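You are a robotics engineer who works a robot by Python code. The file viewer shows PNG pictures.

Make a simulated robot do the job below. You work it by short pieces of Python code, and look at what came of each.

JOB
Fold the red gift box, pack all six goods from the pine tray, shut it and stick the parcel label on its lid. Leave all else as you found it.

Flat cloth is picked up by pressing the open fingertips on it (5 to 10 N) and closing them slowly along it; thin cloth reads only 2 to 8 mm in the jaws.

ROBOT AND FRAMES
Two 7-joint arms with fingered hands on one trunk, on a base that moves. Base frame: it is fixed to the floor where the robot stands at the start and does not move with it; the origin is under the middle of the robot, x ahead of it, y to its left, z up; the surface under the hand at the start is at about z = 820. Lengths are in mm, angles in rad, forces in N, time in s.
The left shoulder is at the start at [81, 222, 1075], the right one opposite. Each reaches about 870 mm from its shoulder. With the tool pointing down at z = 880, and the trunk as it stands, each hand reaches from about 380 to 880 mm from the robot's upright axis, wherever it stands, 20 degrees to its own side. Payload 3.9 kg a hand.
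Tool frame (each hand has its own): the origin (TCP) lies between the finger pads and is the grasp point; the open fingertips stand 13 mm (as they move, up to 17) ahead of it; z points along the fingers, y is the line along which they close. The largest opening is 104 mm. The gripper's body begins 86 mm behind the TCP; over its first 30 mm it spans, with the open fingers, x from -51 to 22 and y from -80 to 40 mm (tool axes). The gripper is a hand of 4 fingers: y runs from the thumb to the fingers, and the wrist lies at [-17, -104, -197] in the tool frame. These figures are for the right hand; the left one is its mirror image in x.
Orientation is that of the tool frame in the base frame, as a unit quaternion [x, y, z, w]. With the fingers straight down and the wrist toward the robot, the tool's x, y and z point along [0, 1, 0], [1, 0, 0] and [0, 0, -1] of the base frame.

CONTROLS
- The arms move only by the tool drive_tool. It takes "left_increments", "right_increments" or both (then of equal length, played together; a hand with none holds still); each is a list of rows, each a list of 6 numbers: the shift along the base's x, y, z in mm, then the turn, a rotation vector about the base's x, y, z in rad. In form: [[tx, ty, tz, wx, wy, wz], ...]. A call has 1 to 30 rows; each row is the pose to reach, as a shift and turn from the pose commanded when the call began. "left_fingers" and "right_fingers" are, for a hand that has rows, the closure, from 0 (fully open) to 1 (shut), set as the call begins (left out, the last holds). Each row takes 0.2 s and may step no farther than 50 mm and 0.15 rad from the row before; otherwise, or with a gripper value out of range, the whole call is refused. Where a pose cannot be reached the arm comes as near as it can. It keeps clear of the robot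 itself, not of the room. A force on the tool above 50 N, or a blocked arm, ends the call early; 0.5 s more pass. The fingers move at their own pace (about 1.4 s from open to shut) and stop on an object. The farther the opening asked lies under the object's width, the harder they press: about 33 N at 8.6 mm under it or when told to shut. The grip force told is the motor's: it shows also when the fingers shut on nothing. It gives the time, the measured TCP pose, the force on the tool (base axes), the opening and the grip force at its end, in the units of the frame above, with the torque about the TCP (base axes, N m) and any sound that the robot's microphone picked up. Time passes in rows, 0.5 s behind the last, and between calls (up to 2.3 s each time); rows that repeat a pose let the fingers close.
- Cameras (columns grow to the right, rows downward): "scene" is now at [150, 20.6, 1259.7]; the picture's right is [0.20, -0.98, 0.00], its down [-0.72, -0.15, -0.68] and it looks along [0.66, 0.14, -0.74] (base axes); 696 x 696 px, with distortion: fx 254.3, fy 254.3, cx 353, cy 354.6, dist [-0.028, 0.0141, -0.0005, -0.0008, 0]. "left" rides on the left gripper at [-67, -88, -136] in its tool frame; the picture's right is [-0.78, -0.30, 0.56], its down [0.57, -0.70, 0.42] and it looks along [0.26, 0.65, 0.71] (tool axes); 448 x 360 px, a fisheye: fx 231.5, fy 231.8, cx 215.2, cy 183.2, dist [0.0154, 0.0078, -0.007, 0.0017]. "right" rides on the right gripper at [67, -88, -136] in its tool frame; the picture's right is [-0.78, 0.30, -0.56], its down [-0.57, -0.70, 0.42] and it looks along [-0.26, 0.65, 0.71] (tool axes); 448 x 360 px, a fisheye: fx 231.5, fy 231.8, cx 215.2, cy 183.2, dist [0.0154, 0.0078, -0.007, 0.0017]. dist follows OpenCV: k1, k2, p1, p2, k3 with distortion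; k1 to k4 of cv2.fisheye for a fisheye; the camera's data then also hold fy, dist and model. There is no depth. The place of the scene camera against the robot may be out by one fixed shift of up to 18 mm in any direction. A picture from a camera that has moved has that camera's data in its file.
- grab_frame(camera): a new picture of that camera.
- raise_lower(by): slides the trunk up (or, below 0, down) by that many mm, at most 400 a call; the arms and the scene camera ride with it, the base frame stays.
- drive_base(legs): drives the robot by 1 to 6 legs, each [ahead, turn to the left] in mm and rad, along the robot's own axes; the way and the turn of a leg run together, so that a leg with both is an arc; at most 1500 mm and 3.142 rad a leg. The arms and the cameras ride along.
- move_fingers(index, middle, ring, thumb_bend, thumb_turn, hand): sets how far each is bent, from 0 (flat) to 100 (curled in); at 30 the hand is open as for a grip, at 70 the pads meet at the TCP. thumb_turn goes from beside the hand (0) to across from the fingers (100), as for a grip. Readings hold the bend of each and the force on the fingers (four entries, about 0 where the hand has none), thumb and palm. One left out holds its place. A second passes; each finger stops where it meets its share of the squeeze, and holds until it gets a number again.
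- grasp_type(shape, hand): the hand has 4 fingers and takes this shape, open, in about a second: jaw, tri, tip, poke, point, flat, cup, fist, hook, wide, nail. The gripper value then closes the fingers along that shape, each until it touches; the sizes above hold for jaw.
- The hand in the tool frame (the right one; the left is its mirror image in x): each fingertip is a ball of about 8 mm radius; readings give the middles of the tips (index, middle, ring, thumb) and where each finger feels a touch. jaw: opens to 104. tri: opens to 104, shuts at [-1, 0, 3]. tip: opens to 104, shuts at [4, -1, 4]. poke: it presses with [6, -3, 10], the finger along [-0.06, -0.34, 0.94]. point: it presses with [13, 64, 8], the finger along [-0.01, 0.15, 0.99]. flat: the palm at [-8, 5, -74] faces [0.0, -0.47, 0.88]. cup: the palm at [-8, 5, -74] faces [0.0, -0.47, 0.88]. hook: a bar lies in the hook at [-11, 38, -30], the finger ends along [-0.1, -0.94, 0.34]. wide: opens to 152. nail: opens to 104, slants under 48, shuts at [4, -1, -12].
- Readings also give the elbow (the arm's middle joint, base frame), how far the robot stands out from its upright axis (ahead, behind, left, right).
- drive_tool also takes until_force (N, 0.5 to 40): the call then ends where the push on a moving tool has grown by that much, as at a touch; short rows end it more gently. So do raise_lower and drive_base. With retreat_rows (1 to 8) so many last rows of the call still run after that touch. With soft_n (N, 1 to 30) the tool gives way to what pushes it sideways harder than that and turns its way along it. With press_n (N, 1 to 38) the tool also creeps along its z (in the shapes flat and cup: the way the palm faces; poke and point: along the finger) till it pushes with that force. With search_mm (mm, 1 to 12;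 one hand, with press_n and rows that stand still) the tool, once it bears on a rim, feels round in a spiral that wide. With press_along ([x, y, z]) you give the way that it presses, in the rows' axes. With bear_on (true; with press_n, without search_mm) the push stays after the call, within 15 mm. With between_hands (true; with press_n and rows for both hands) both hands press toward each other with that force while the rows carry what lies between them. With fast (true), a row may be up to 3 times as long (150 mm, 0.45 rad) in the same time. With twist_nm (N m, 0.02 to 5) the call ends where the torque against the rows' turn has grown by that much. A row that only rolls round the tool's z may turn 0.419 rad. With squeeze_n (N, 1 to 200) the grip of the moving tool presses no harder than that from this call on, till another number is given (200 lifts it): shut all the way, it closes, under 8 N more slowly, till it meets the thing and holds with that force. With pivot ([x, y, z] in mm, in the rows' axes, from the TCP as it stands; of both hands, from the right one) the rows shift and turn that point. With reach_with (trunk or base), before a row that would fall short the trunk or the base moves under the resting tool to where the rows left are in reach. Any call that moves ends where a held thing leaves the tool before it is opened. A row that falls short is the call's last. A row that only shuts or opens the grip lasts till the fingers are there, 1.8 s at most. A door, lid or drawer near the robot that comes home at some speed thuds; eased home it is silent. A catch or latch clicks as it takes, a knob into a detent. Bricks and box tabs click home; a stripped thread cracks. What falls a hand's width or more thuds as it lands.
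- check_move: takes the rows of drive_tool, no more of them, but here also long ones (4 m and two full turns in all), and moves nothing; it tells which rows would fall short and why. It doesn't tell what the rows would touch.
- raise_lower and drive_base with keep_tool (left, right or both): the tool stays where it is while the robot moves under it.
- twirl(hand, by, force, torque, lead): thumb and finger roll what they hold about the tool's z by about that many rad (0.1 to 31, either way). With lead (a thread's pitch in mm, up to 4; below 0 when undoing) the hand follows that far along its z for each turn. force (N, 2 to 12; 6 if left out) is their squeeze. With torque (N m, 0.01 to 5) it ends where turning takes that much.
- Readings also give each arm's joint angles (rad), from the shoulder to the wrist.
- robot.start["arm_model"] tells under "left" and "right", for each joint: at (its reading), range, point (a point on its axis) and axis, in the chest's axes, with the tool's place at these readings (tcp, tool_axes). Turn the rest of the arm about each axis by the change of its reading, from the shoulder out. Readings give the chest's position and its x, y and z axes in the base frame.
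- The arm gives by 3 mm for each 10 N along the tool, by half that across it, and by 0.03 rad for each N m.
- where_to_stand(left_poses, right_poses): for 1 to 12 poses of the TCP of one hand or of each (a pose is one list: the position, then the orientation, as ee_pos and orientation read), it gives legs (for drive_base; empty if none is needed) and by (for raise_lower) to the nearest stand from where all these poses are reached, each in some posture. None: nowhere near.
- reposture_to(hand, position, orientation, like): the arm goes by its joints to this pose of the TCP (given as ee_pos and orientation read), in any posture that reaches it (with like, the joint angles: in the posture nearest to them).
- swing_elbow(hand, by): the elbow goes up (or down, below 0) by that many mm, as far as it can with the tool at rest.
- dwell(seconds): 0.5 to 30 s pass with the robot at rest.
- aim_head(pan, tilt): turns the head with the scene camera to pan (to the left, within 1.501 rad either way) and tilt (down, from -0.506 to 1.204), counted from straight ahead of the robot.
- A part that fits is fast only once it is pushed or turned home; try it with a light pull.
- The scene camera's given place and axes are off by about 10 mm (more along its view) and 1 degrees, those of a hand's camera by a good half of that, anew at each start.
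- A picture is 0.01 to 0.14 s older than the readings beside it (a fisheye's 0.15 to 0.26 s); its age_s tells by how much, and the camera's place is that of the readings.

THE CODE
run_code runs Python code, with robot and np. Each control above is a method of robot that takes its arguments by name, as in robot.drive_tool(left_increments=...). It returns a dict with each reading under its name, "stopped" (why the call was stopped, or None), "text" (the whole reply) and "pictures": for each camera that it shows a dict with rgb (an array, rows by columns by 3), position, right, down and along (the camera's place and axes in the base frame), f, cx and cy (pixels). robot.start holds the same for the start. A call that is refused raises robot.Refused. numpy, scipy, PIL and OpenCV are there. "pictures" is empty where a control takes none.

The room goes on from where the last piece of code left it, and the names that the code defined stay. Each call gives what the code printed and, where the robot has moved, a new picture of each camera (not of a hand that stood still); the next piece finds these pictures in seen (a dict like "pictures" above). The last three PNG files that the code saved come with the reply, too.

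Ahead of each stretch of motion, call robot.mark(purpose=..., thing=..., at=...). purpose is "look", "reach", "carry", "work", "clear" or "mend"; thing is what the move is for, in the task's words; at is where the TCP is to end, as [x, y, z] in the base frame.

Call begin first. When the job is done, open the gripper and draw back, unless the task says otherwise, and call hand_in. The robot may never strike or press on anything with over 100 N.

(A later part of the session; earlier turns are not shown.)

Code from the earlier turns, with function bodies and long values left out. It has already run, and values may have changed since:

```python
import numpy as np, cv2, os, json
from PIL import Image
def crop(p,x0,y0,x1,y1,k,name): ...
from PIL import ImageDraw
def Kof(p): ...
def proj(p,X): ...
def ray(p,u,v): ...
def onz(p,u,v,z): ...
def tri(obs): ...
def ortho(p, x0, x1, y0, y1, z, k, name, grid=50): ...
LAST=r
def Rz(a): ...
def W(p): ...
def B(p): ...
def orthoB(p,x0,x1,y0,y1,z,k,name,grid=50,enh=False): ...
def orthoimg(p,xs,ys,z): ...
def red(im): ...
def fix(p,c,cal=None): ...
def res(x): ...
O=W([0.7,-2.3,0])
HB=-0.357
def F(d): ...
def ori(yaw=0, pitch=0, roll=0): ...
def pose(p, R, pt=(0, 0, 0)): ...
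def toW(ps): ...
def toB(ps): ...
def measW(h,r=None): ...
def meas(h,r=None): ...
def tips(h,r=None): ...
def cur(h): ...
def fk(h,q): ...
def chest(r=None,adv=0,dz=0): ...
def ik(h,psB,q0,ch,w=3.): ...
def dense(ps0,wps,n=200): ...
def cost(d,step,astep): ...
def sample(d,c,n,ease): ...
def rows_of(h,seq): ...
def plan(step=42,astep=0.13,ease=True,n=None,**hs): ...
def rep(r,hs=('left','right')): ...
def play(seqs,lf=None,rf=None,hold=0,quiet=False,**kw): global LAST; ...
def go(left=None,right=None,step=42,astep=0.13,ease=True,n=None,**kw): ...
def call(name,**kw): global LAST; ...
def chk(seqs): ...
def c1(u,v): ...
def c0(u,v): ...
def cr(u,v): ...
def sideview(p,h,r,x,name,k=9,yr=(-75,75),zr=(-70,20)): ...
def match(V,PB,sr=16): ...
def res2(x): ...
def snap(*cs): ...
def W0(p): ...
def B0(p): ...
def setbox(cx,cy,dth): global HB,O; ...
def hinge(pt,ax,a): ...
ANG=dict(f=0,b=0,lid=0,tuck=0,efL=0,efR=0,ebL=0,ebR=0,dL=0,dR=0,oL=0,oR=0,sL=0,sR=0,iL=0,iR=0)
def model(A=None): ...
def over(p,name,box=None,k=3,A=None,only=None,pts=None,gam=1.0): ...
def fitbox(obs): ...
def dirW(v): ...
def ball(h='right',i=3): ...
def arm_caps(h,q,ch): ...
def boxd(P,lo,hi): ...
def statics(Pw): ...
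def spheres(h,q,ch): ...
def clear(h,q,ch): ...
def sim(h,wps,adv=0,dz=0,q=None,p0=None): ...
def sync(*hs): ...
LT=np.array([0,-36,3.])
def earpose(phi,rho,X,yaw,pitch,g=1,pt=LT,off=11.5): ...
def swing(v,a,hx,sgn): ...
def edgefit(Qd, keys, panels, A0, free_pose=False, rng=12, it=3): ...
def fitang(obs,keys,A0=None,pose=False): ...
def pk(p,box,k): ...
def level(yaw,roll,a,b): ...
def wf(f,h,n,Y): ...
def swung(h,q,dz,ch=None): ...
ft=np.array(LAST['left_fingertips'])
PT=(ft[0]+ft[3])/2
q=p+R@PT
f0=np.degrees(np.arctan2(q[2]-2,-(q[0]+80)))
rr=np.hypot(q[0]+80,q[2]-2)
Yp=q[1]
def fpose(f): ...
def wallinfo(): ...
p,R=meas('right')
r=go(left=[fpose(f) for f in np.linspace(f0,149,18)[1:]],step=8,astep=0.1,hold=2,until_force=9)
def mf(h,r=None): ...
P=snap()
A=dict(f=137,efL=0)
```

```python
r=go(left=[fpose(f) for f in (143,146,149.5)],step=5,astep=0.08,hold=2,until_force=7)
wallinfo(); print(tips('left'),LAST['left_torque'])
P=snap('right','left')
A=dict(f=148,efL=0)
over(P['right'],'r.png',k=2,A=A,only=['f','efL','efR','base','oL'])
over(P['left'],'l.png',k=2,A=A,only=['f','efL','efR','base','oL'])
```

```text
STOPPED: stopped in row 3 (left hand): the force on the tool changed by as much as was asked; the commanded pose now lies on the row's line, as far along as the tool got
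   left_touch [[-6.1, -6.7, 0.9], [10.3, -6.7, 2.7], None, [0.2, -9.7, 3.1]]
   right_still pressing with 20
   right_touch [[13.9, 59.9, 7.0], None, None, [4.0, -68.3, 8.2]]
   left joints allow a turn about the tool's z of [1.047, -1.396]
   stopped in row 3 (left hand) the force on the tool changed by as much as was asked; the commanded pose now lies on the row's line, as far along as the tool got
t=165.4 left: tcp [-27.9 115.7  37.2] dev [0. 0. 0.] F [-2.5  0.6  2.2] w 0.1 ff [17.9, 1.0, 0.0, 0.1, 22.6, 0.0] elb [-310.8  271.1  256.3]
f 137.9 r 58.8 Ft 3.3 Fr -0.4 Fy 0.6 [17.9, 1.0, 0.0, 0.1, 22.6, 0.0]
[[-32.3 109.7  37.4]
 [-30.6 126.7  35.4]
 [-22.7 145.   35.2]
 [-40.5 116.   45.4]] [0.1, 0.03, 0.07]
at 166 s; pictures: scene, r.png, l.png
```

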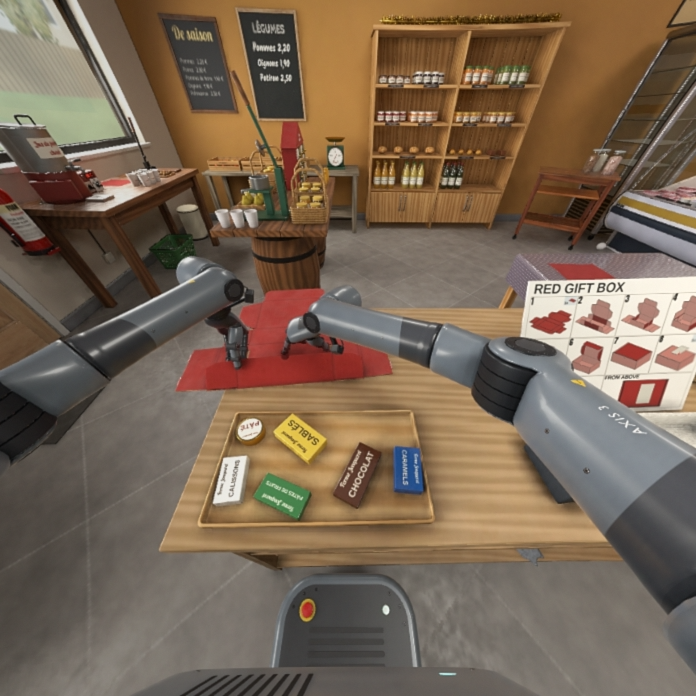

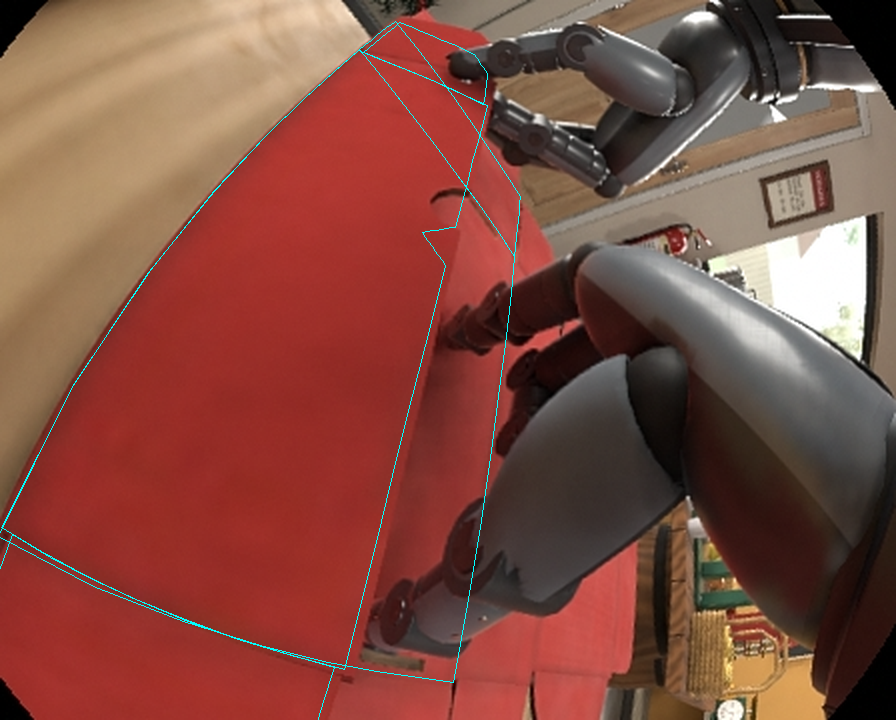

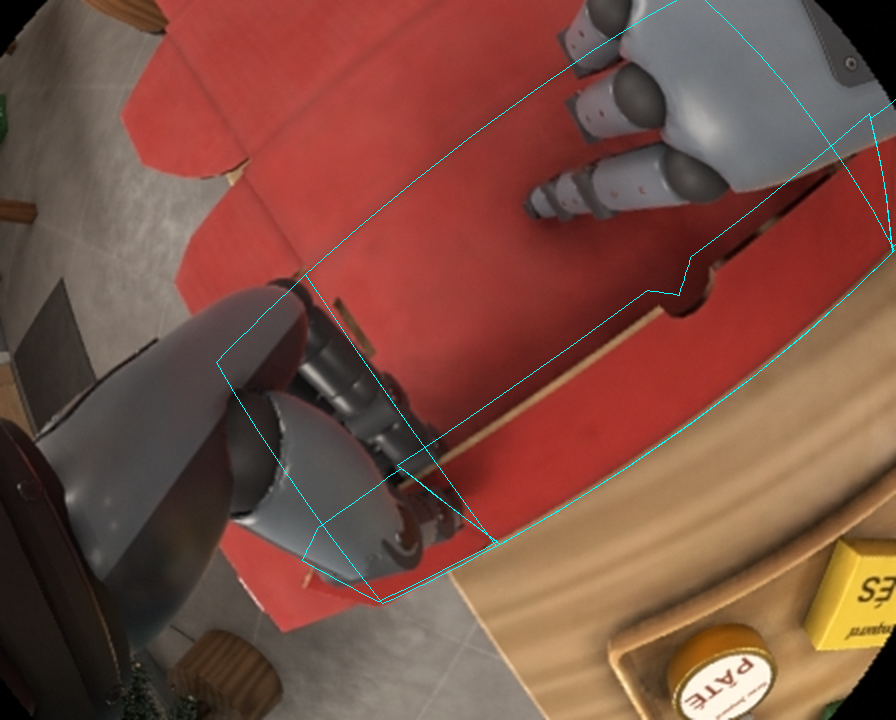

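```python
robot.mark(purpose='work',thing='red gift box: bring the front wall back upright',at=list(map(float,W(fpose(82)[0]))))
r=go(left=[fpose(f) for f in np.linspace(132,82,8)],step=12,astep=0.12)
wallinfo()
p,R=cur('left')
tgt=(p+[2,0,55],ori(0,15))
robot.mark(purpose='clear',thing='red gift box: front wall',at=list(map(float,W(tgt[0]))))
r=play({'left':[(p,R)]*2+plan(step=14,left=[tgt])['left']},lf=0.55)
P=snap()
A=dict(f=81,efL=90)
over(P['scene'],'s.png',box=(150,230,450,450),k=4,A=A,only=['f','efL','efR','base'])
over(P['right'],'r.png',k=2,A=A,only=['f','efL','efR','base'])
over(P['left'],'l.png',k=2,A=A,only=['f','efL','efR','base'])
```

```text
left_touch [[-5.7, -6.0, 2.8], [11.0, -6.4, 3.6], None, [-0.7, -9.3, 1.8]]
   right_still pressing with 20
   right_touch [[13.9, 60.5, 7.4], None, None, [3.3, -68.1, 8.6]]
   left joints allow a turn about the tool's z of [0.873, -1.222]
t=168.7 left: tcp [-79.  114.7  61.7] dev [ 1.  -0.3  2.4] F [-1.2  0.8  7.5] w 0.1 ff [19.1, 1.6, 0.0, 0.0, 21.3, 0.0] elb [-455.4  383.6  255.4]
f 83.1 r 56.8 Ft 0.3 Fr 7.6 Fy 0.8 [19.1, 1.6, 0.0, 0.0, 21.3, 0.0]
   right_still pressing with 20
   right_touch [[13.8, 60.2, 6.8], None, None, [4.6, -68.3, 8.4]]
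   left joints allow a turn about the tool's z of [0.873, -1.047]
t=172.6 left: tcp [-76.4 114.9 112.7] dev [ 1.6 -0.1 -1.6] F [-0.   0.1  0.8] w 46.3 ff [0.0, 0.1, 0.1, 0.0, 0.0, 0.0] elb [-459.5  392.7  276.5]
at 173 s; pictures: scene, left, s.png, r.png, l.png
```

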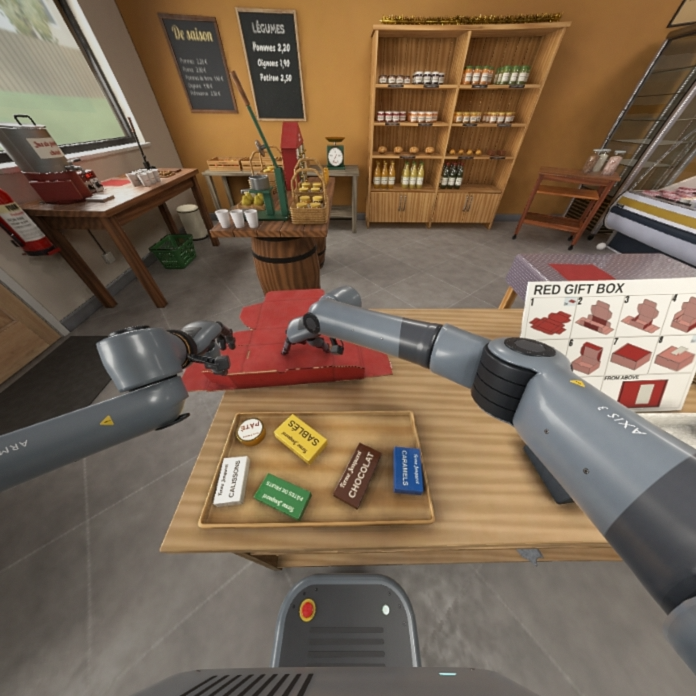

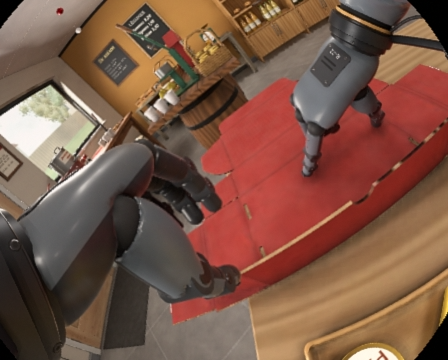

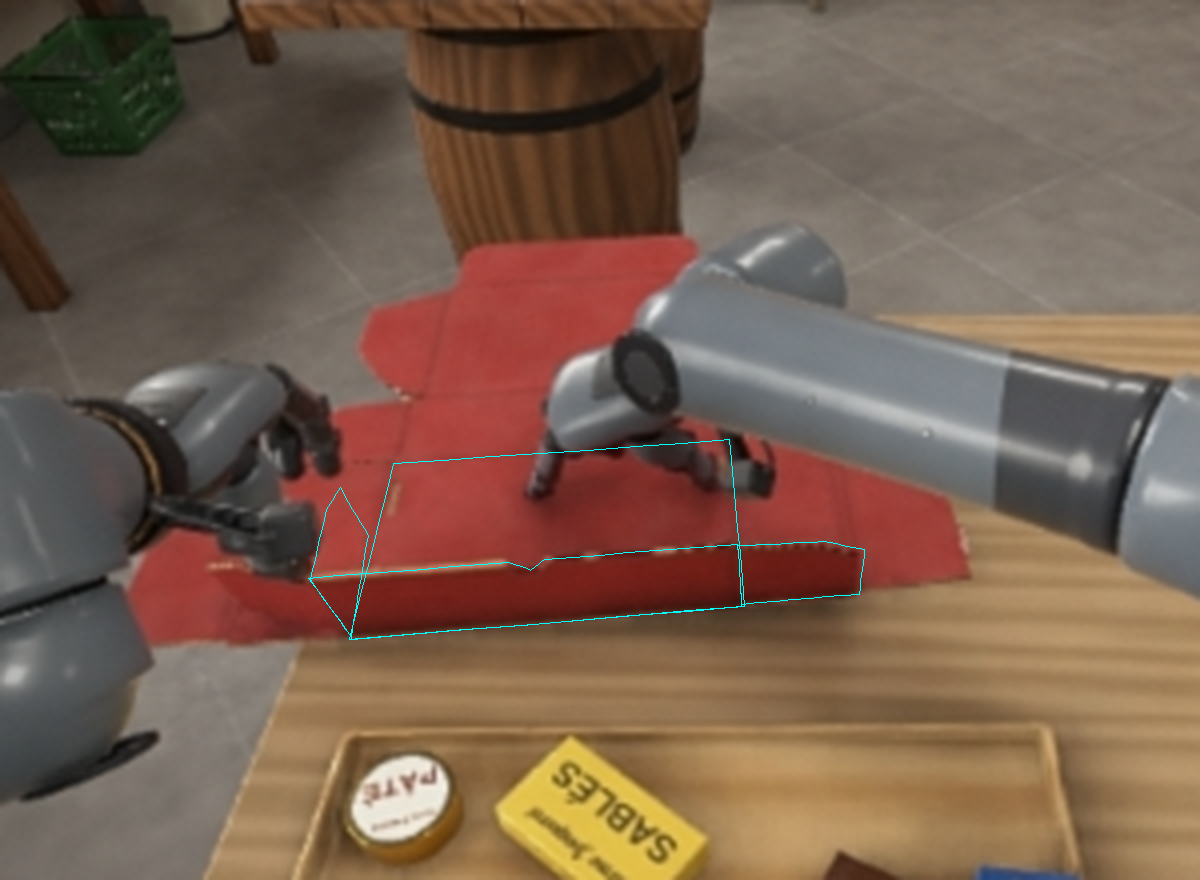

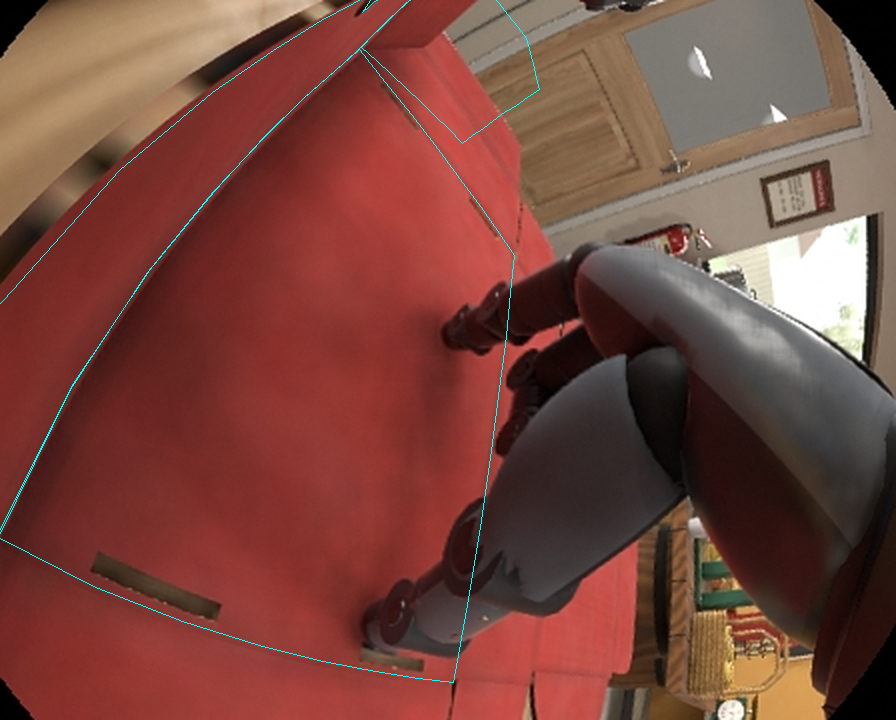

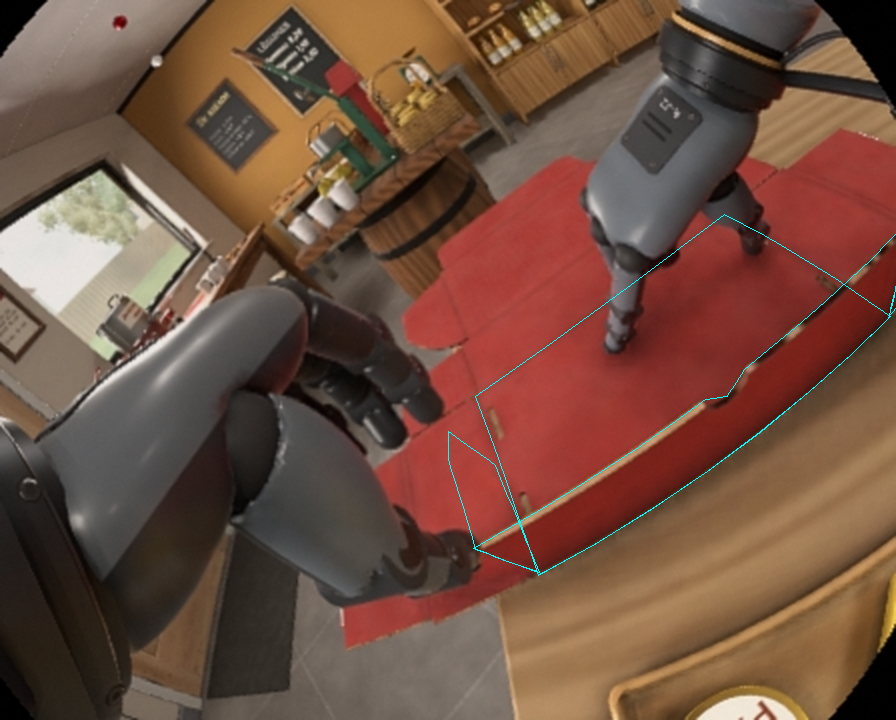

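```python
b=(150,230,450,450); S=pk(P['scene'],b,4)
x=fitang([S(207,566)+('efL',3),S(864,549)+('efR',3),(P['right'],422/2,46/2,'efL',4)],['f','efL'],dict(f=80,efL=15))
ANG['f']=80
print(LAST['left_fingertips'])
def earpt(f,h,phi,rho,d,g=1):
    t=np.radians(phi); return wf(f,h,rho*np.sin(t)-d*np.cos(t),g*(121+rho*np.cos(t)+d*np.sin(t)))
LI=np.array([-10,43,3.5]); Re=ori(0,12)
w1=[pose(earpt(80,100,8,48,18),Re,LI),pose(earpt(80,52,8,48,18),Re,LI)]
w2=[pose(earpt(80,52,a,48,9.5),Re,LI) for a in (20,40,60,80,100)]
w3=[pose(wf(80,52,3,87),Re,(0,0,3.5))]
sim('left',w1+w2+w3)
for w in w1+w2+w3: print(w[0]+w[1]@[0,-43,2])
```

```text
{'f': np.float64(82.9), 'efL': np.float64(19.6)} res [-1.  -0.4  0.1 -0.5  0.3 -0.1]
[[-10.3, 30.8, 5.0], [11.5, 31.3, 4.0], [32.4, 30.7, 0.5], [-0.7, -32.2, 3.0]]
left [-151.1  181.    93. ] err 0.1/0.1 q [-0.48, 1.47, -0.03, 2.44, 0.3, -0.88, 1.29] elb0 [-627.5  516.6  317.8] {}
left [-142.8  181.    45.8] err 0.0/0.0 q [-0.35, 1.35, -0.26, 2.34, 0.16, -0.86, 1.27] elb0 [-621.8  510.1  276.2] {}
left [-124.4  179.4   49. ] err 0.0/0.0 q [-0.25, 1.34, -0.31, 2.3, 0.21, -0.87, 1.25] elb0 [-605.5  510.7  271.1] {}
left [-108.6  173.9   51.8] err 0.0/0.0 q [-0.15, 1.32, -0.36, 2.27, 0.24, -0.9, 1.22] elb0 [-589.9  509.6  263.5] {}
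left [-95.6 163.2  54.1] err 0.0/0.0 q [-0.06, 1.29, -0.42, 2.24, 0.26, -0.94, 1.2] elb0 [-573.9  506.5  253. ] {}
left [-86.9 148.7  55.6] err 0.0/0.0 q [0.02, 1.24, -0.47, 2.23, 0.25, -0.99, 1.19] elb0 [-559.2  501.9  241.7] {}
left [-83.6 132.   56.2] err 0.0/0.0 q [0.08, 1.2, -0.52, 2.22, 0.24, -1.03, 1.19] elb0 [-547.1  496.5  230.8] {}
left [-86.8  87.   57.2] err 0.0/0.0 q [0.19, 1.09, -0.62, 2.23, 0.17, -1.16, 1.2] elb0 [-521.5  480.   205.6] {}
[-192.8  181.    82.1]
[-184.4  181.    34.9]
[-166.1  179.4   38.1]
[-150.2  173.9   40.9]
[-137.2  163.2   43.2]
[-128.5  148.7   44.7]
[-125.3  132.    45.3]
[-128.4   87.    46.3]
at 173 s; pictures: none, as the robot has not moved
```

```python
w1=[pose(earpt(81,98,14,48,18),Re,LI),pose(earpt(81,54,14,48,18),Re,LI)]
w2=[pose(earpt(81,53,a,48,9.5),Re,LI) for a in (30,45,60,80,100)]
w3=[pose(wf(81,53,3,87),Re,(0,0,3.5))]
robot.mark(purpose='work',thing='red gift box: fold the left front ear in',at=list(map(float,W(w3[0][0]))))
r=go(left=w1+w2,step=22,lf=0.33,squeeze_n=10)
print(tips('left'))
r=go(left=w3,step=14,lf=1.0,hold=6)
print(tips('left'),LAST['left_bend'])
P=snap()
A=dict(f=81,efL=165)
over(P['scene'],'s.png',box=(150,230,450,450),k=4,A=A,only=['f','efL','efR','base'])
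over(P['right'],'r.png',k=2,A=A,only=['f','efL','efR','base'])
over(P['left'],'l.png',k=2,A=A,only=['f','efL','efR','base'])
```

```text
left_touch [[-18.8, 44.7, -11.9], None, None, None]
   right_still pressing with 20
   right_touch [[14.3, 59.6, 7.1], None, None, [4.5, -68.4, 8.1]]
   left joints allow a turn about the tool's z of [0.698, -1.222]
t=176.8 left: tcp [-81.9 131.2  54.8] dev [ 0.9 -0.9 -1.7] F [-0.6  0.9 -0.8] w 70.2 ff [0.4, 0.1, 0.0, 0.0, 0.0, 0.0] elb [-471.4  390.7  261.2]
[[ -39.8  120.1   59.8]
 [ -39.9  142.6   59.8]
 [ -41.1  163.9   64. ]
 [-124.4  131.    42.6]]
   left_mean force [0.0, 0.42, 0.32]
   left_touch [None, [7.0, 10.6, 3.9], None, [-0.6, -10.9, 1.8]]
   right_mean force [-0.68, -1.92, 21.94]
   right_still pressing with 20
   right_touch [[13.6, 59.8, 7.5], None, None, [3.8, -67.1, 8.0]]
   left joints allow a turn about the tool's z of [0.873, -1.047]
t=179.6 left: tcp [-85.1  86.6  57.7] dev [ 1.  -0.4 -0.5] F [0.  0.  0.3] w 28.1 ff [0.1, 1.0, 0.1, 0.0, 1.7, 0.0] elb [-449.8  373.   234. ]
[[ -53.9   76.3   60.4]
 [ -68.4   97.4   56.5]
 [ -65.2  117.6   62.3]
 [-102.2   86.2   51.4]] [52.0, 64.0, 61.0, 61.0, 100.0]
at 180 s; pictures: scene, left, s.png, r.png, l.png
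```

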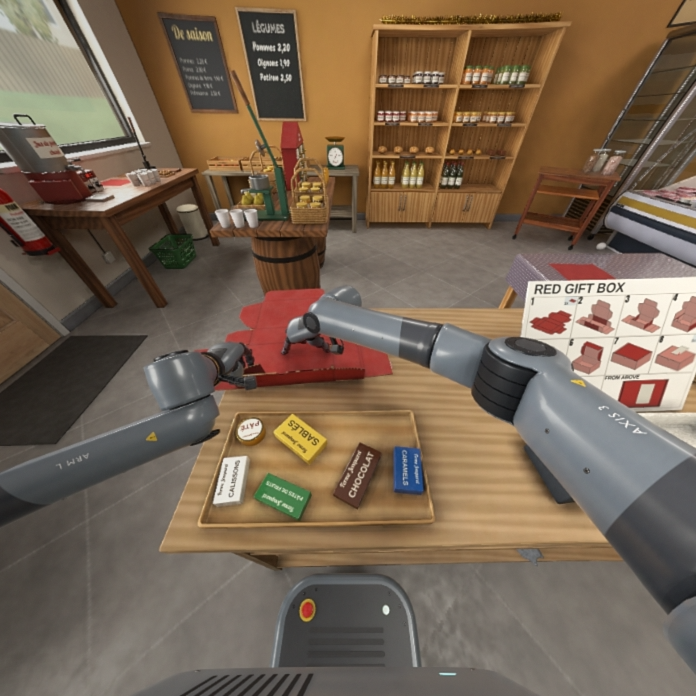

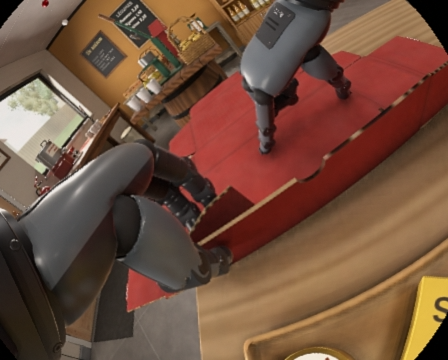

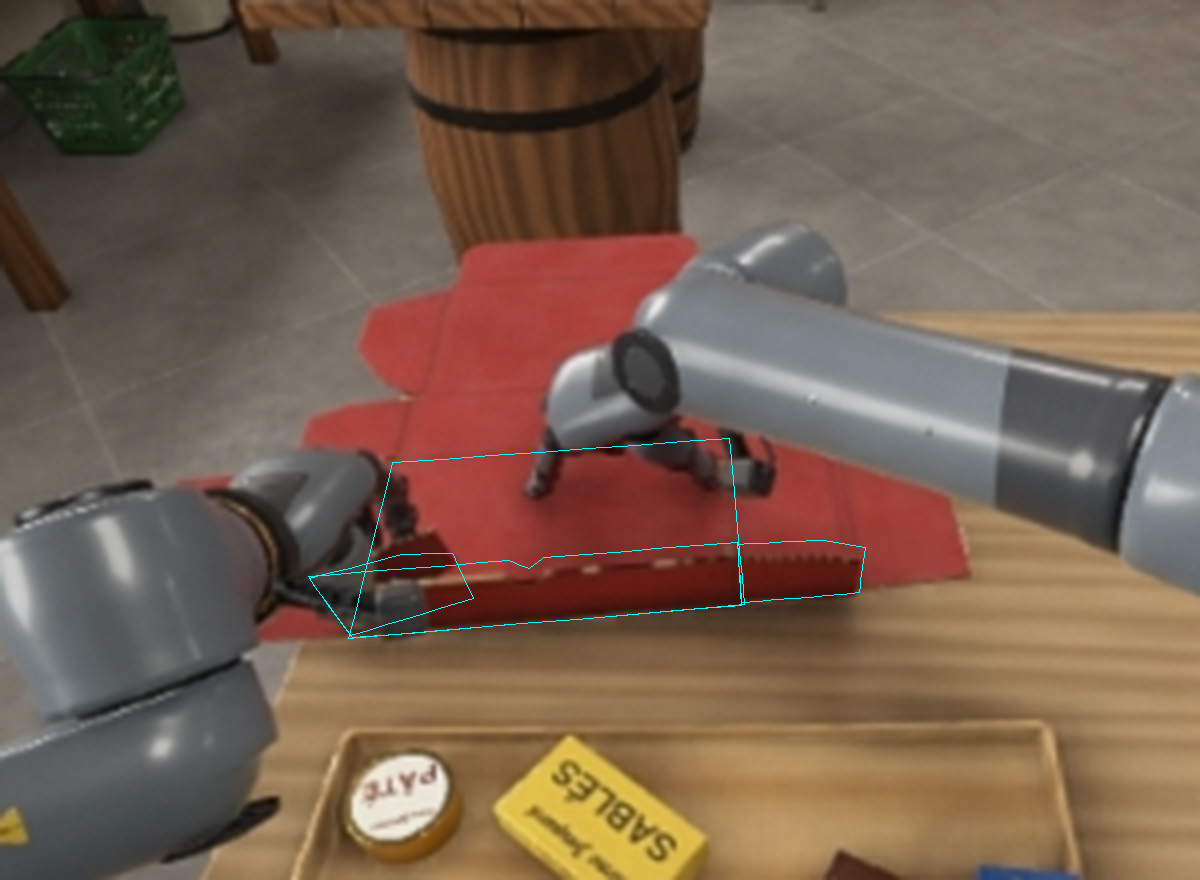

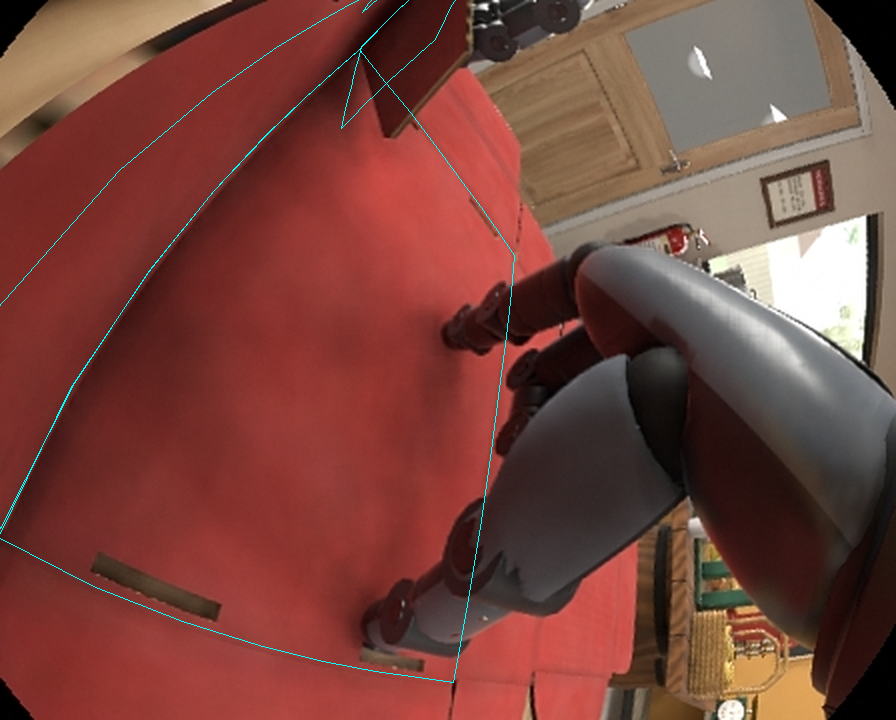

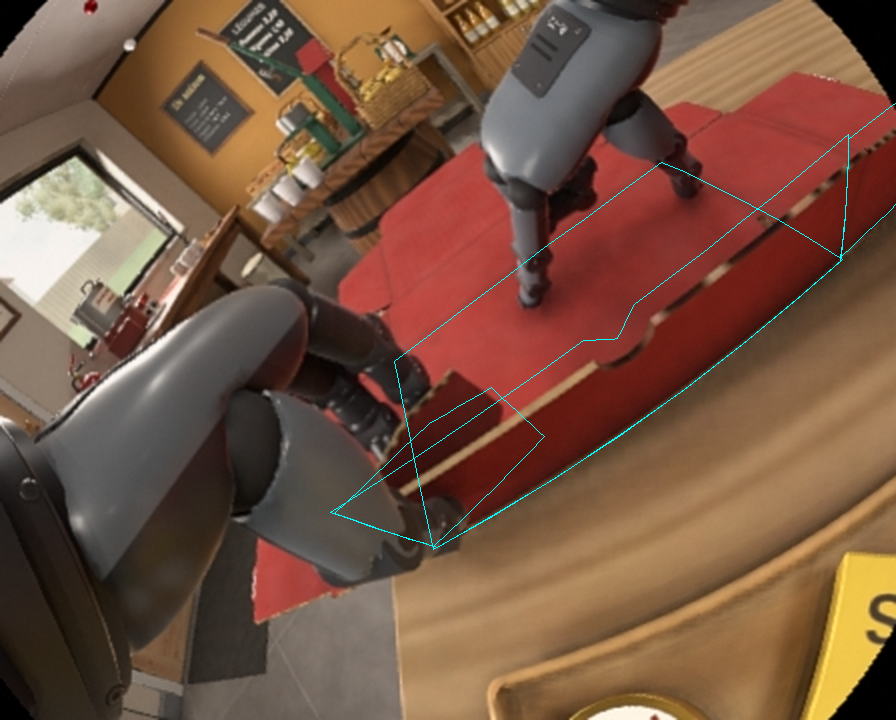

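```python
r=call('dwell',seconds=1.0); rep(r,['left']); print(tips('left'),LAST['left_bend'])
P=snap('left','right')
A=dict(f=78,efL=165)
over(P['right'],'r.png',k=2,A=A,only=['f','efL','efR','base'])
over(P['left'],'l.png',k=2,A=A,only=['f','efL','efR','base'])
```

```text
left_mean force [-0.33, -0.33, -0.26]
   left_touch [None, [9.1, 4.8, 4.6], None, [-0.9, -7.0, 1.8]]
   right_mean force [-0.96, -1.58, 21.62]
   right_still pressing with 20
   right_touch [[13.4, 60.3, 6.8], None, None, [4.0, -67.9, 7.4]]
t=183.5 left: tcp [-84.9  86.4  57.8] dev [ 1.1 -0.6 -0.4] F [ 0.7 -0.1  0.3] w 19.9 ff [0.0, 1.3, 0.1, 0.0, 2.0, 0.1] elb [-449.8  373.   234. ]
[[-58.5  76.8  59.9]
 [-73.1  97.   57. ]
 [-70.1 117.2  60.7]
 [-98.1  86.4  53.7]] [56.0, 68.0, 65.0, 63.0, 100.0]
at 184 s; pictures: scene, left, r.png, l.png
```

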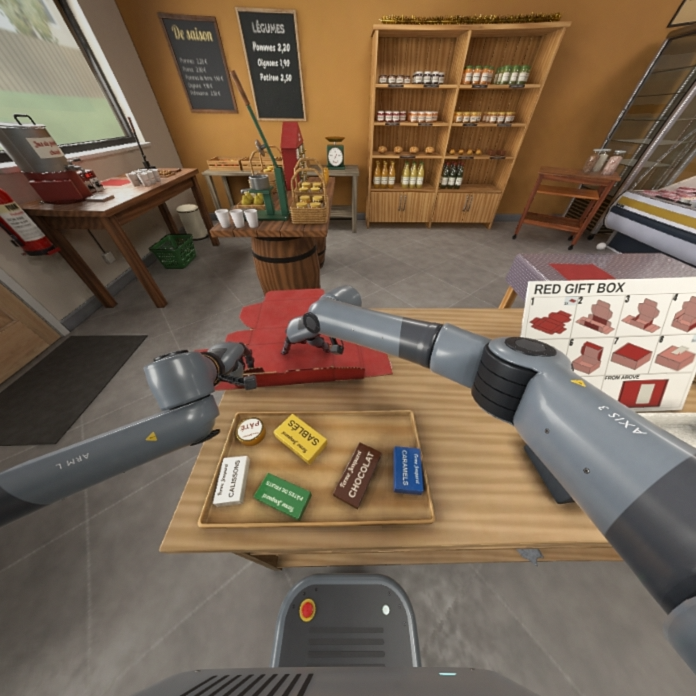

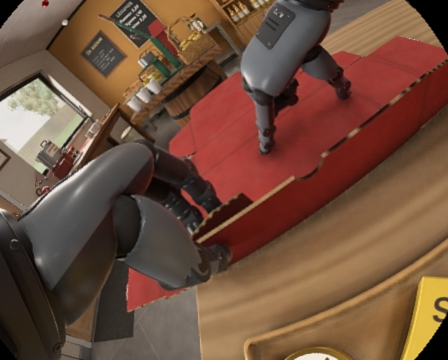

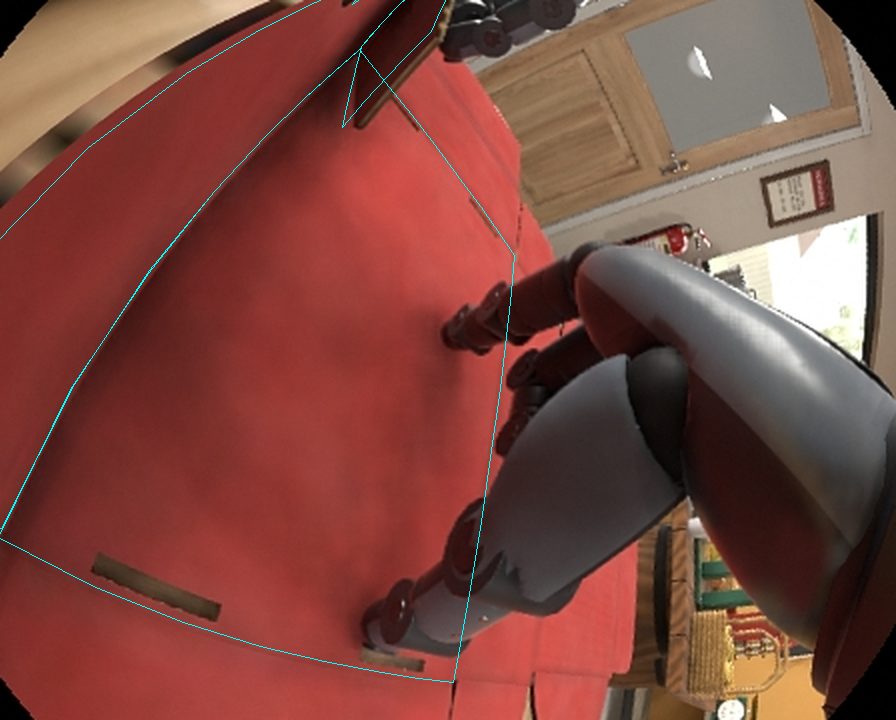

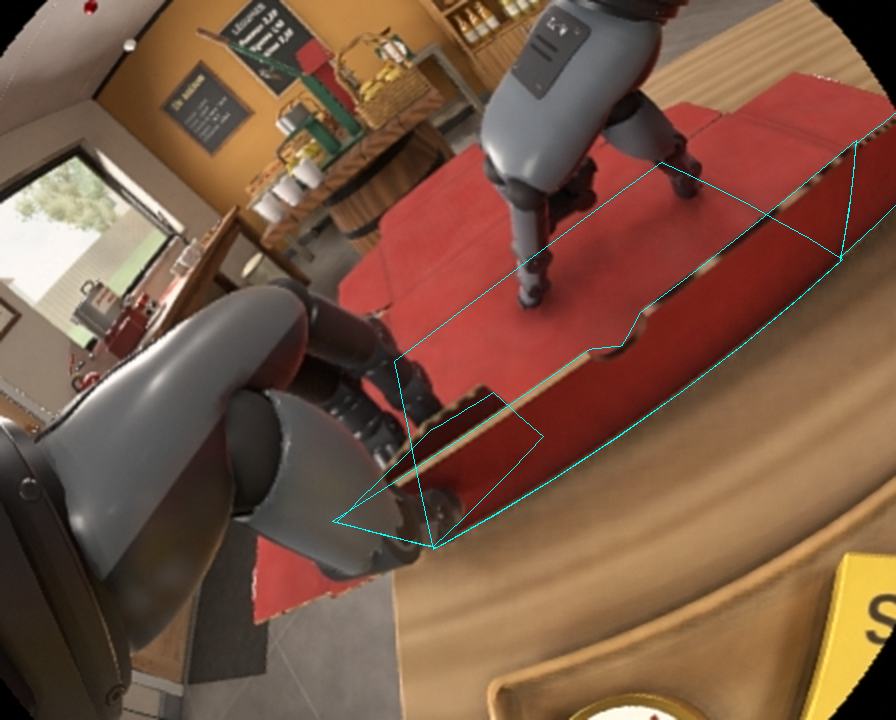

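```python
P=snap('left','right')
def toolgrid(p,h,xp,box,k,name,gam=0.6):
    pw,Rw=measW(h); x0,y0,x1,y1=box
    im=(255*(p['rgb'][y0:y1,x0:x1]/255.)**gam).astype(np.uint8)
    I=Image.fromarray(im).resize(((x1-x0)*k,(y1-y0)*k),Image.LANCZOS); D=ImageDraw.Draw(I)
    for y in range(-80,81,20):
        for z in range(-120,21,20):
            u,v=(proj(p,pw+Rw@[xp,y,z])+.5-[x0,y0])*k
            D.ellipse([u-2,v-2,u+2,v+2],fill=(0,255,0)); D.text((u+3,v-5),f'{y},{z}',fill=(255,255,0))
    for t in LAST[h+'_fingertips']:
        u,v=(proj(p,pw+Rw@t)+.5-[x0,y0])*k; D.ellipse([u-4,v-4,u+4,v+4],outline=(0,255,255))
    I.save(name)
toolgrid(P['left'],'left',-6,(0,120,260,320),5,'l.png')
toolgrid(P['right'],'right',8,(160,100,448,360),4,'r.png')
print(LAST['left_fingertips'],LAST['right_fingertips'])
```

```text
[[-9.5, 26.3, 3.6], [10.6, 11.3, 3.3], [30.9, 15.0, 0.3], [-0.1, -13.8, 1.2]] [[12.0, 60.1, 1.3], [-11.0, -4.5, -45.7], [-29.8, -7.7, -53.9], [-0.1, -59.3, 0.5]]
at 186 s; pictures: l.png, r.png
```

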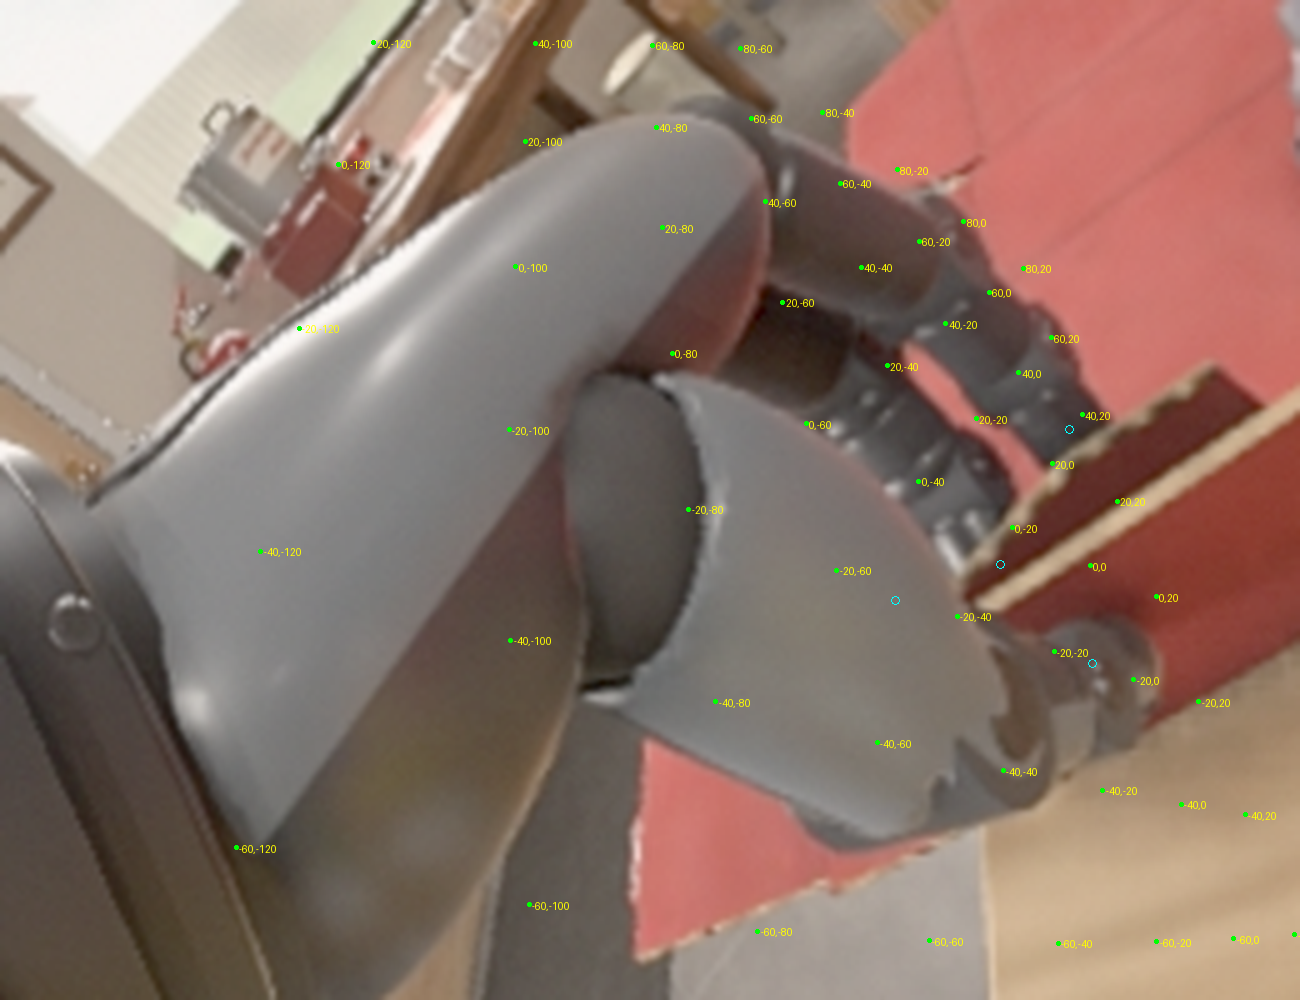

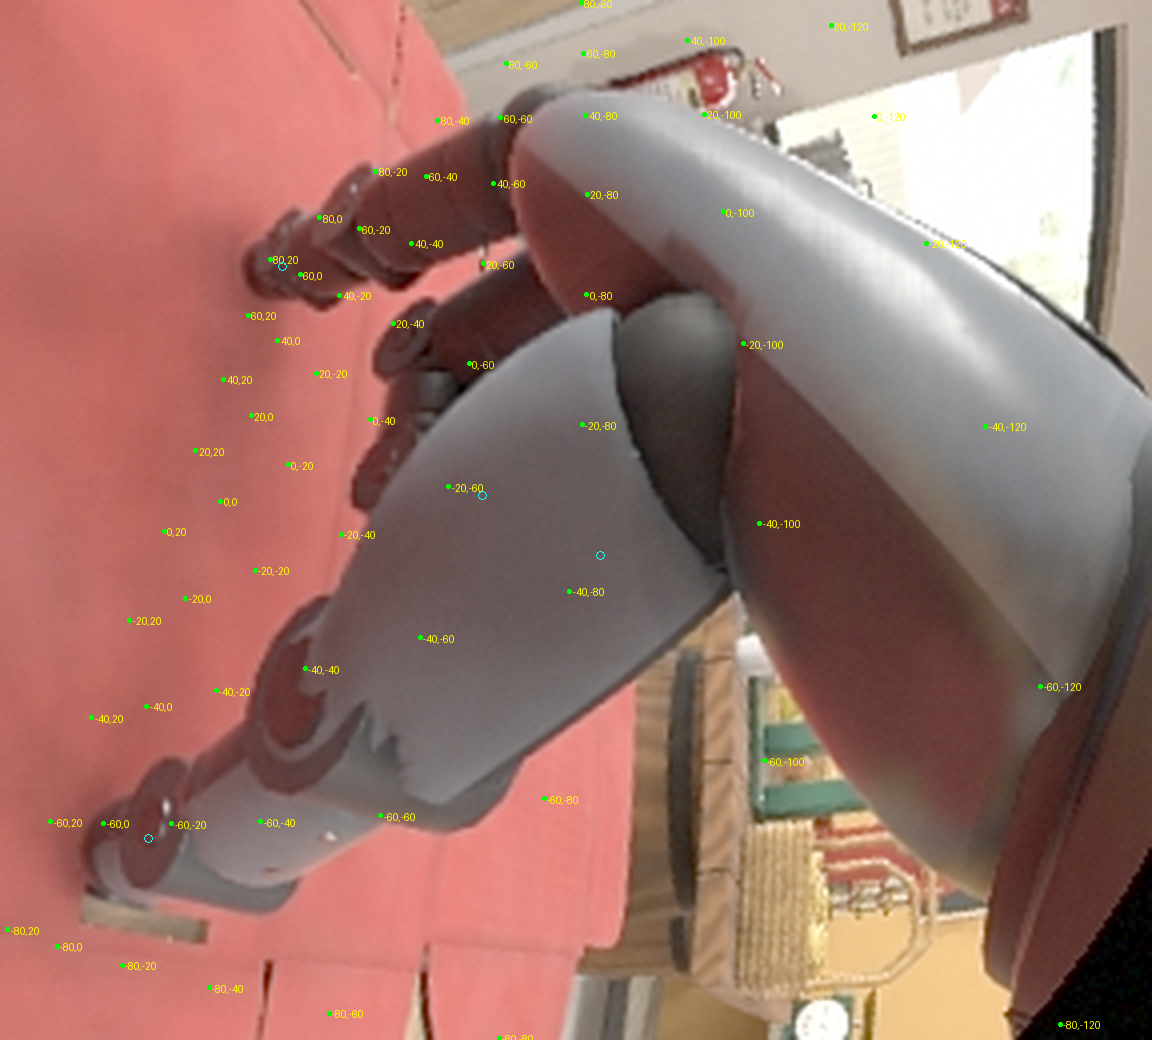

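```python
def handpts(h,op=104,shape='jaw',ft=None):
    # spheres (name,point,radius) in the tool frame; op = opening
    m=1 if h=='right' else -1; out=[]
    def cap(n,a,b,ra,rb,k=4):
        a=np.array(a,float);b=np.array(b,float)
        for t in np.linspace(0,1,k): out.append((n,(a+(b-a)*t)*[m,1,1],ra+(rb-ra)*t))
    s=op/104.
    for i,(n,xo,xc,zo) in enumerate((('idx',12,7,0),('mid',-11,-11,0),('ring',-35,-30,-3.5))):
        si=s if ft is None else (ft[i][1]-8)/52.
        x=xc+(xo-xc)*si; K=(xo,33,-68+zo)
        if (shape in('tip','nail','poke') and i>0) or (shape=='tri' and i==2):
            cap(n+'C',K,(x,22,-26+zo),9.5,9); cap(n+'C',(x,22,-26+zo),(x,-4,-46+2*zo),9,8); continue
        Pp=(x,38+18*si,-23-7*si+zo); Dp=(x,23+39*si,-4-8*si+zo); T=(x,8+51.5*si,3.5+zo)
        cap(n+'1',K,Pp,9.5,9.5); cap(n+'2',Pp,Dp,9.5,8.5,3); cap(n+'3',Dp,(np.array(Dp)+T)/2,8.5,8.2,2); out.append((n+'T',np.array(T)*[m,1,1],8))
    si=s if ft is None else (-ft[3][1]-9)/51.
    M=(0,-34-16*si,-48); I=(0,-23-39*si,-16-2*si); T=(0,-9-51*si,2.5)
    cap('th1',(0,-23,-85),M,16,14); cap('th2',M,I,11,9.5); cap('th3',I,(np.array(I)+T)/2,9,8.3,2); out.append(('thT',np.array(T)*[m,1,1],8))
    for x in (-38,-13,11): cap('palm',(x,27,-75),(x*0.6-5,-38,-122),12,20,5)
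    cap('wrist',(-13,-45,-130),(-17,-104,-197),32,45,4); out.append(('cam',np.array([67*m,-92,-142]),20))
    return out
def polyd(X,pl):
    c=pl.mean(0); u,s,vt=np.linalg.svd(pl-c); n=vt[2]; a=(pl-c)@vt[:2].T; x=(X-c)@vt[:2].T; dn=(X-c)@n
    b=np.roll(a,-1,0); e=b-a; L=np.maximum((e*e).sum(1),1e-9)
    t=np.clip(((x[:,None]-a)*e).sum(2)/L,0,1); de=np.linalg.norm(x[:,None]-a-t[...,None]*e,axis=2).min(1)
    cond=((a[:,1]>x[:,None,1])!=(b[:,1]>x[:,None,1]))&(x[:,None,0]<e[:,0]*(x[:,None,1]-a[:,1])/np.where(abs(e[:,1])<1e-9,1e-9,e[:,1])+a[:,0])
    de=np.where(cond.sum(1)%2==1,0,de); return np.hypot(de,dn)
def hclear(h,ps,op=104,shape='jaw',A=None,lim=6,ft=None,skip=()):
    S=handpts(h,op,shape,ft); X=ps[0]+np.array([s[1] for s in S])@ps[1].T; r=np.array([s[2] for s in S]); out={}
    for n,pl in model(A).items():
        if n.startswith('slot') or n in skip: continue
        d=polyd(X,pl)-r-1.5
        for i in np.where(d<lim)[0]:
            k=S[i][0]+'-'+n; out[k]=min(out.get(k,99),int(round(d[i])))
    return out
def hh(psL,psR,opL=104,opR=104,shL='jaw',shR='jaw'):
    a=handpts('left',opL,shL); b=handpts('right',opR,shR)
    XA=psL[0]+np.array([s[1] for s in a])@psL[1].T; XB=psR[0]+np.array([s[1] for s in b])@psR[1].T
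    d=np.linalg.norm(XA[:,None]-XB,axis=2)-np.array([s[2] for s in a])[:,None]-np.array([s[2] for s in b]); i,j=np.unravel_index(d.argmin(),d.shape)
    return int(d[i,j]),a[i][0],b[j][0]
ANG.update(f=81,efL=100)
def ebpose(phi,rho,X,R,pt=LT,off=10):
    f=np.radians(phi); return pose([X,121+rho*np.cos(f)+off*np.sin(f),2+rho*np.sin(f)-off*np.cos(f)],R,pt)
def bpt(b,u,n,Y): t=np.radians(b); return np.array([80+u*np.cos(t)-n*np.sin(t),Y,2+u*np.sin(t)+n*np.cos(t)])
O_,HB_=O.copy(),HB
setbox(-55,8,0)
seq=[(0,ebpose(0,95,122,ori(-68,35,18),off=-25)),(0,ebpose(0,92,122,ori(-68,35,18),off=16)),(0,ebpose(0,68,122,ori(-68,35,18),off=16))]
for a,pt_,yw in((20,33,-69),(45,28,-71),(70,20,-73),(90,12,-75)): seq.append((a,ebpose(a,62,124,ori(yw,pt_,18+a/12))))
for a,w in seq: print(a,hclear('left',w,55,'tip',dict(ebL=a)))
q=sim('left',[w for a,w in seq],p0=(cur('left')[0]+[0,0,60],cur('left')[1]))
seq2=[(b,pose(bpt(b,48,58,121),ori(-75,12,25),(-4,0,3.5))) for b in(0,20,40,60,75,87)]
for b,w in seq2: print(b,hclear('left',w,3,'tip',dict(ebL=90,b=b)),hh(w,(np.array([36,-48,13.]),meas('right')[1]),3,94,'tip','nail'))
q=sim('left',[w for a,w in seq2],q=q,p0=seq[-1][1])
O,HB=O_,HB_
```

```text
box now [-61.2 197.1   0. ] 9.200000000000001
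0 {}
0 {}
0 {'th2-ebL': -3, 'th3-ebL': -2}
20 {'th2-ebL': -6, 'th3-ebL': -5, 'thT-ebL': 0}
45 {'th2-ebL': 0, 'th3-ebL': 0, 'thT-ebL': 0}
70 {'th2-ebL': 5, 'th3-ebL': 3, 'thT-ebL': 0}
90 {'th3-ebL': 5, 'thT-ebL': 1}
left [125.8 187.6  49. ] err 0.2/0.2 q [0.87, 1.04, -1.38, 0.71, 0.15, 1.12, 0.78] elb0 [-391.1  448.3  265.1] {}
left [125.8 184.6   8. ] err 0.1/0.1 q [0.85, 0.89, -1.43, 0.49, 0.2, 1.2, 0.73] elb0 [-375.1  419.5  235.6] {}
left [125.8 160.6   8. ] err 0.1/0.1 q [0.84, 0.94, -1.4, 0.65, 0.18, 1.09, 0.72] elb0 [-382.3  430.2  242.3] {}
left [127.3 153.4  34.6] err 0.0/0.0 q [0.86, 1.05, -1.38, 0.82, 0.12, 0.99, 0.75] elb0 [-392.1  449.2  265.3] {}
left [127.  140.8  56.9] err 0.0/0.0 q [0.91, 1.14, -1.39, 0.99, 0.04, 0.86, 0.8] elb0 [-399.   462.8  291. ] {}
left [127.7 118.4  70.7] err 0.0/0.0 q [1.01, 1.21, -1.46, 1.14, -0.09, 0.69, 0.92] elb0 [-398.3  468.1  318.2] {}
left [128.6  96.4  73.4] err 0.0/0.0 q [1.14, 1.22, -1.58, 1.22, -0.24, 0.56, 1.08] elb0 [-388.2  463.5  340.9] {}
0 {'idxT-ebL': 0, 'thT-ebL': 2} (105, 'idx1', 'ringC')
20 {'idxT-ebL': 0, 'thT-ebL': 2} (96, 'idx1', 'ringC')
40 {'idxT-ebL': 0, 'thT-ebL': 2} (88, 'idx1', 'ringC')
60 {'idxT-ebL': 0, 'thT-ebL': 2} (83, 'idx1', 'idx1')
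75 {'idxT-ebL': 0, 'thT-ebL': 2} (76, 'idx2', 'idx1')
87 {'idxT-ebL': 0, 'thT-ebL': 2} (70, 'idx2', 'idx1')
left [129.9 122.3  64.8] err 0.0/0.0 q [1.11, 1.22, -1.56, 1.16, -0.21, 0.62, 1.03] elb0 [-391.6  465.5  334.8] {}
left [107.2 122.3  77.7] err 0.0/0.0 q [1.11, 1.32, -1.56, 1.31, -0.23, 0.57, 1.06] elb0 [-411.8  479.4  349.6] {}
left [ 81.4 122.3  82.1] err 0.0/0.0 q [1.08, 1.41, -1.54, 1.45, -0.24, 0.52, 1.06] elb0 [-432.9  490.8  359.9] {}
left [ 55.7 122.3  77.4] err 0.0/0.0 q [1.03, 1.48, -1.52, 1.56, -0.24, 0.47, 1.04] elb0 [-452.3  499.3  365. ] {}
left [ 38.3 122.3  68.2] err 0.0/0.0 q [0.98, 1.51, -1.5, 1.63, -0.22, 0.44, 1.0] elb0 [-464.1  503.7  365. ] {}
left [ 26.5 122.3  57.8] err 0.0/0.0 q [0.93, 1.53, -1.48, 1.68, -0.2, 0.41, 0.95] elb0 [-471.3  506.2  362.4] {}
at 186 s; pictures: none, as the robot has not moved
```

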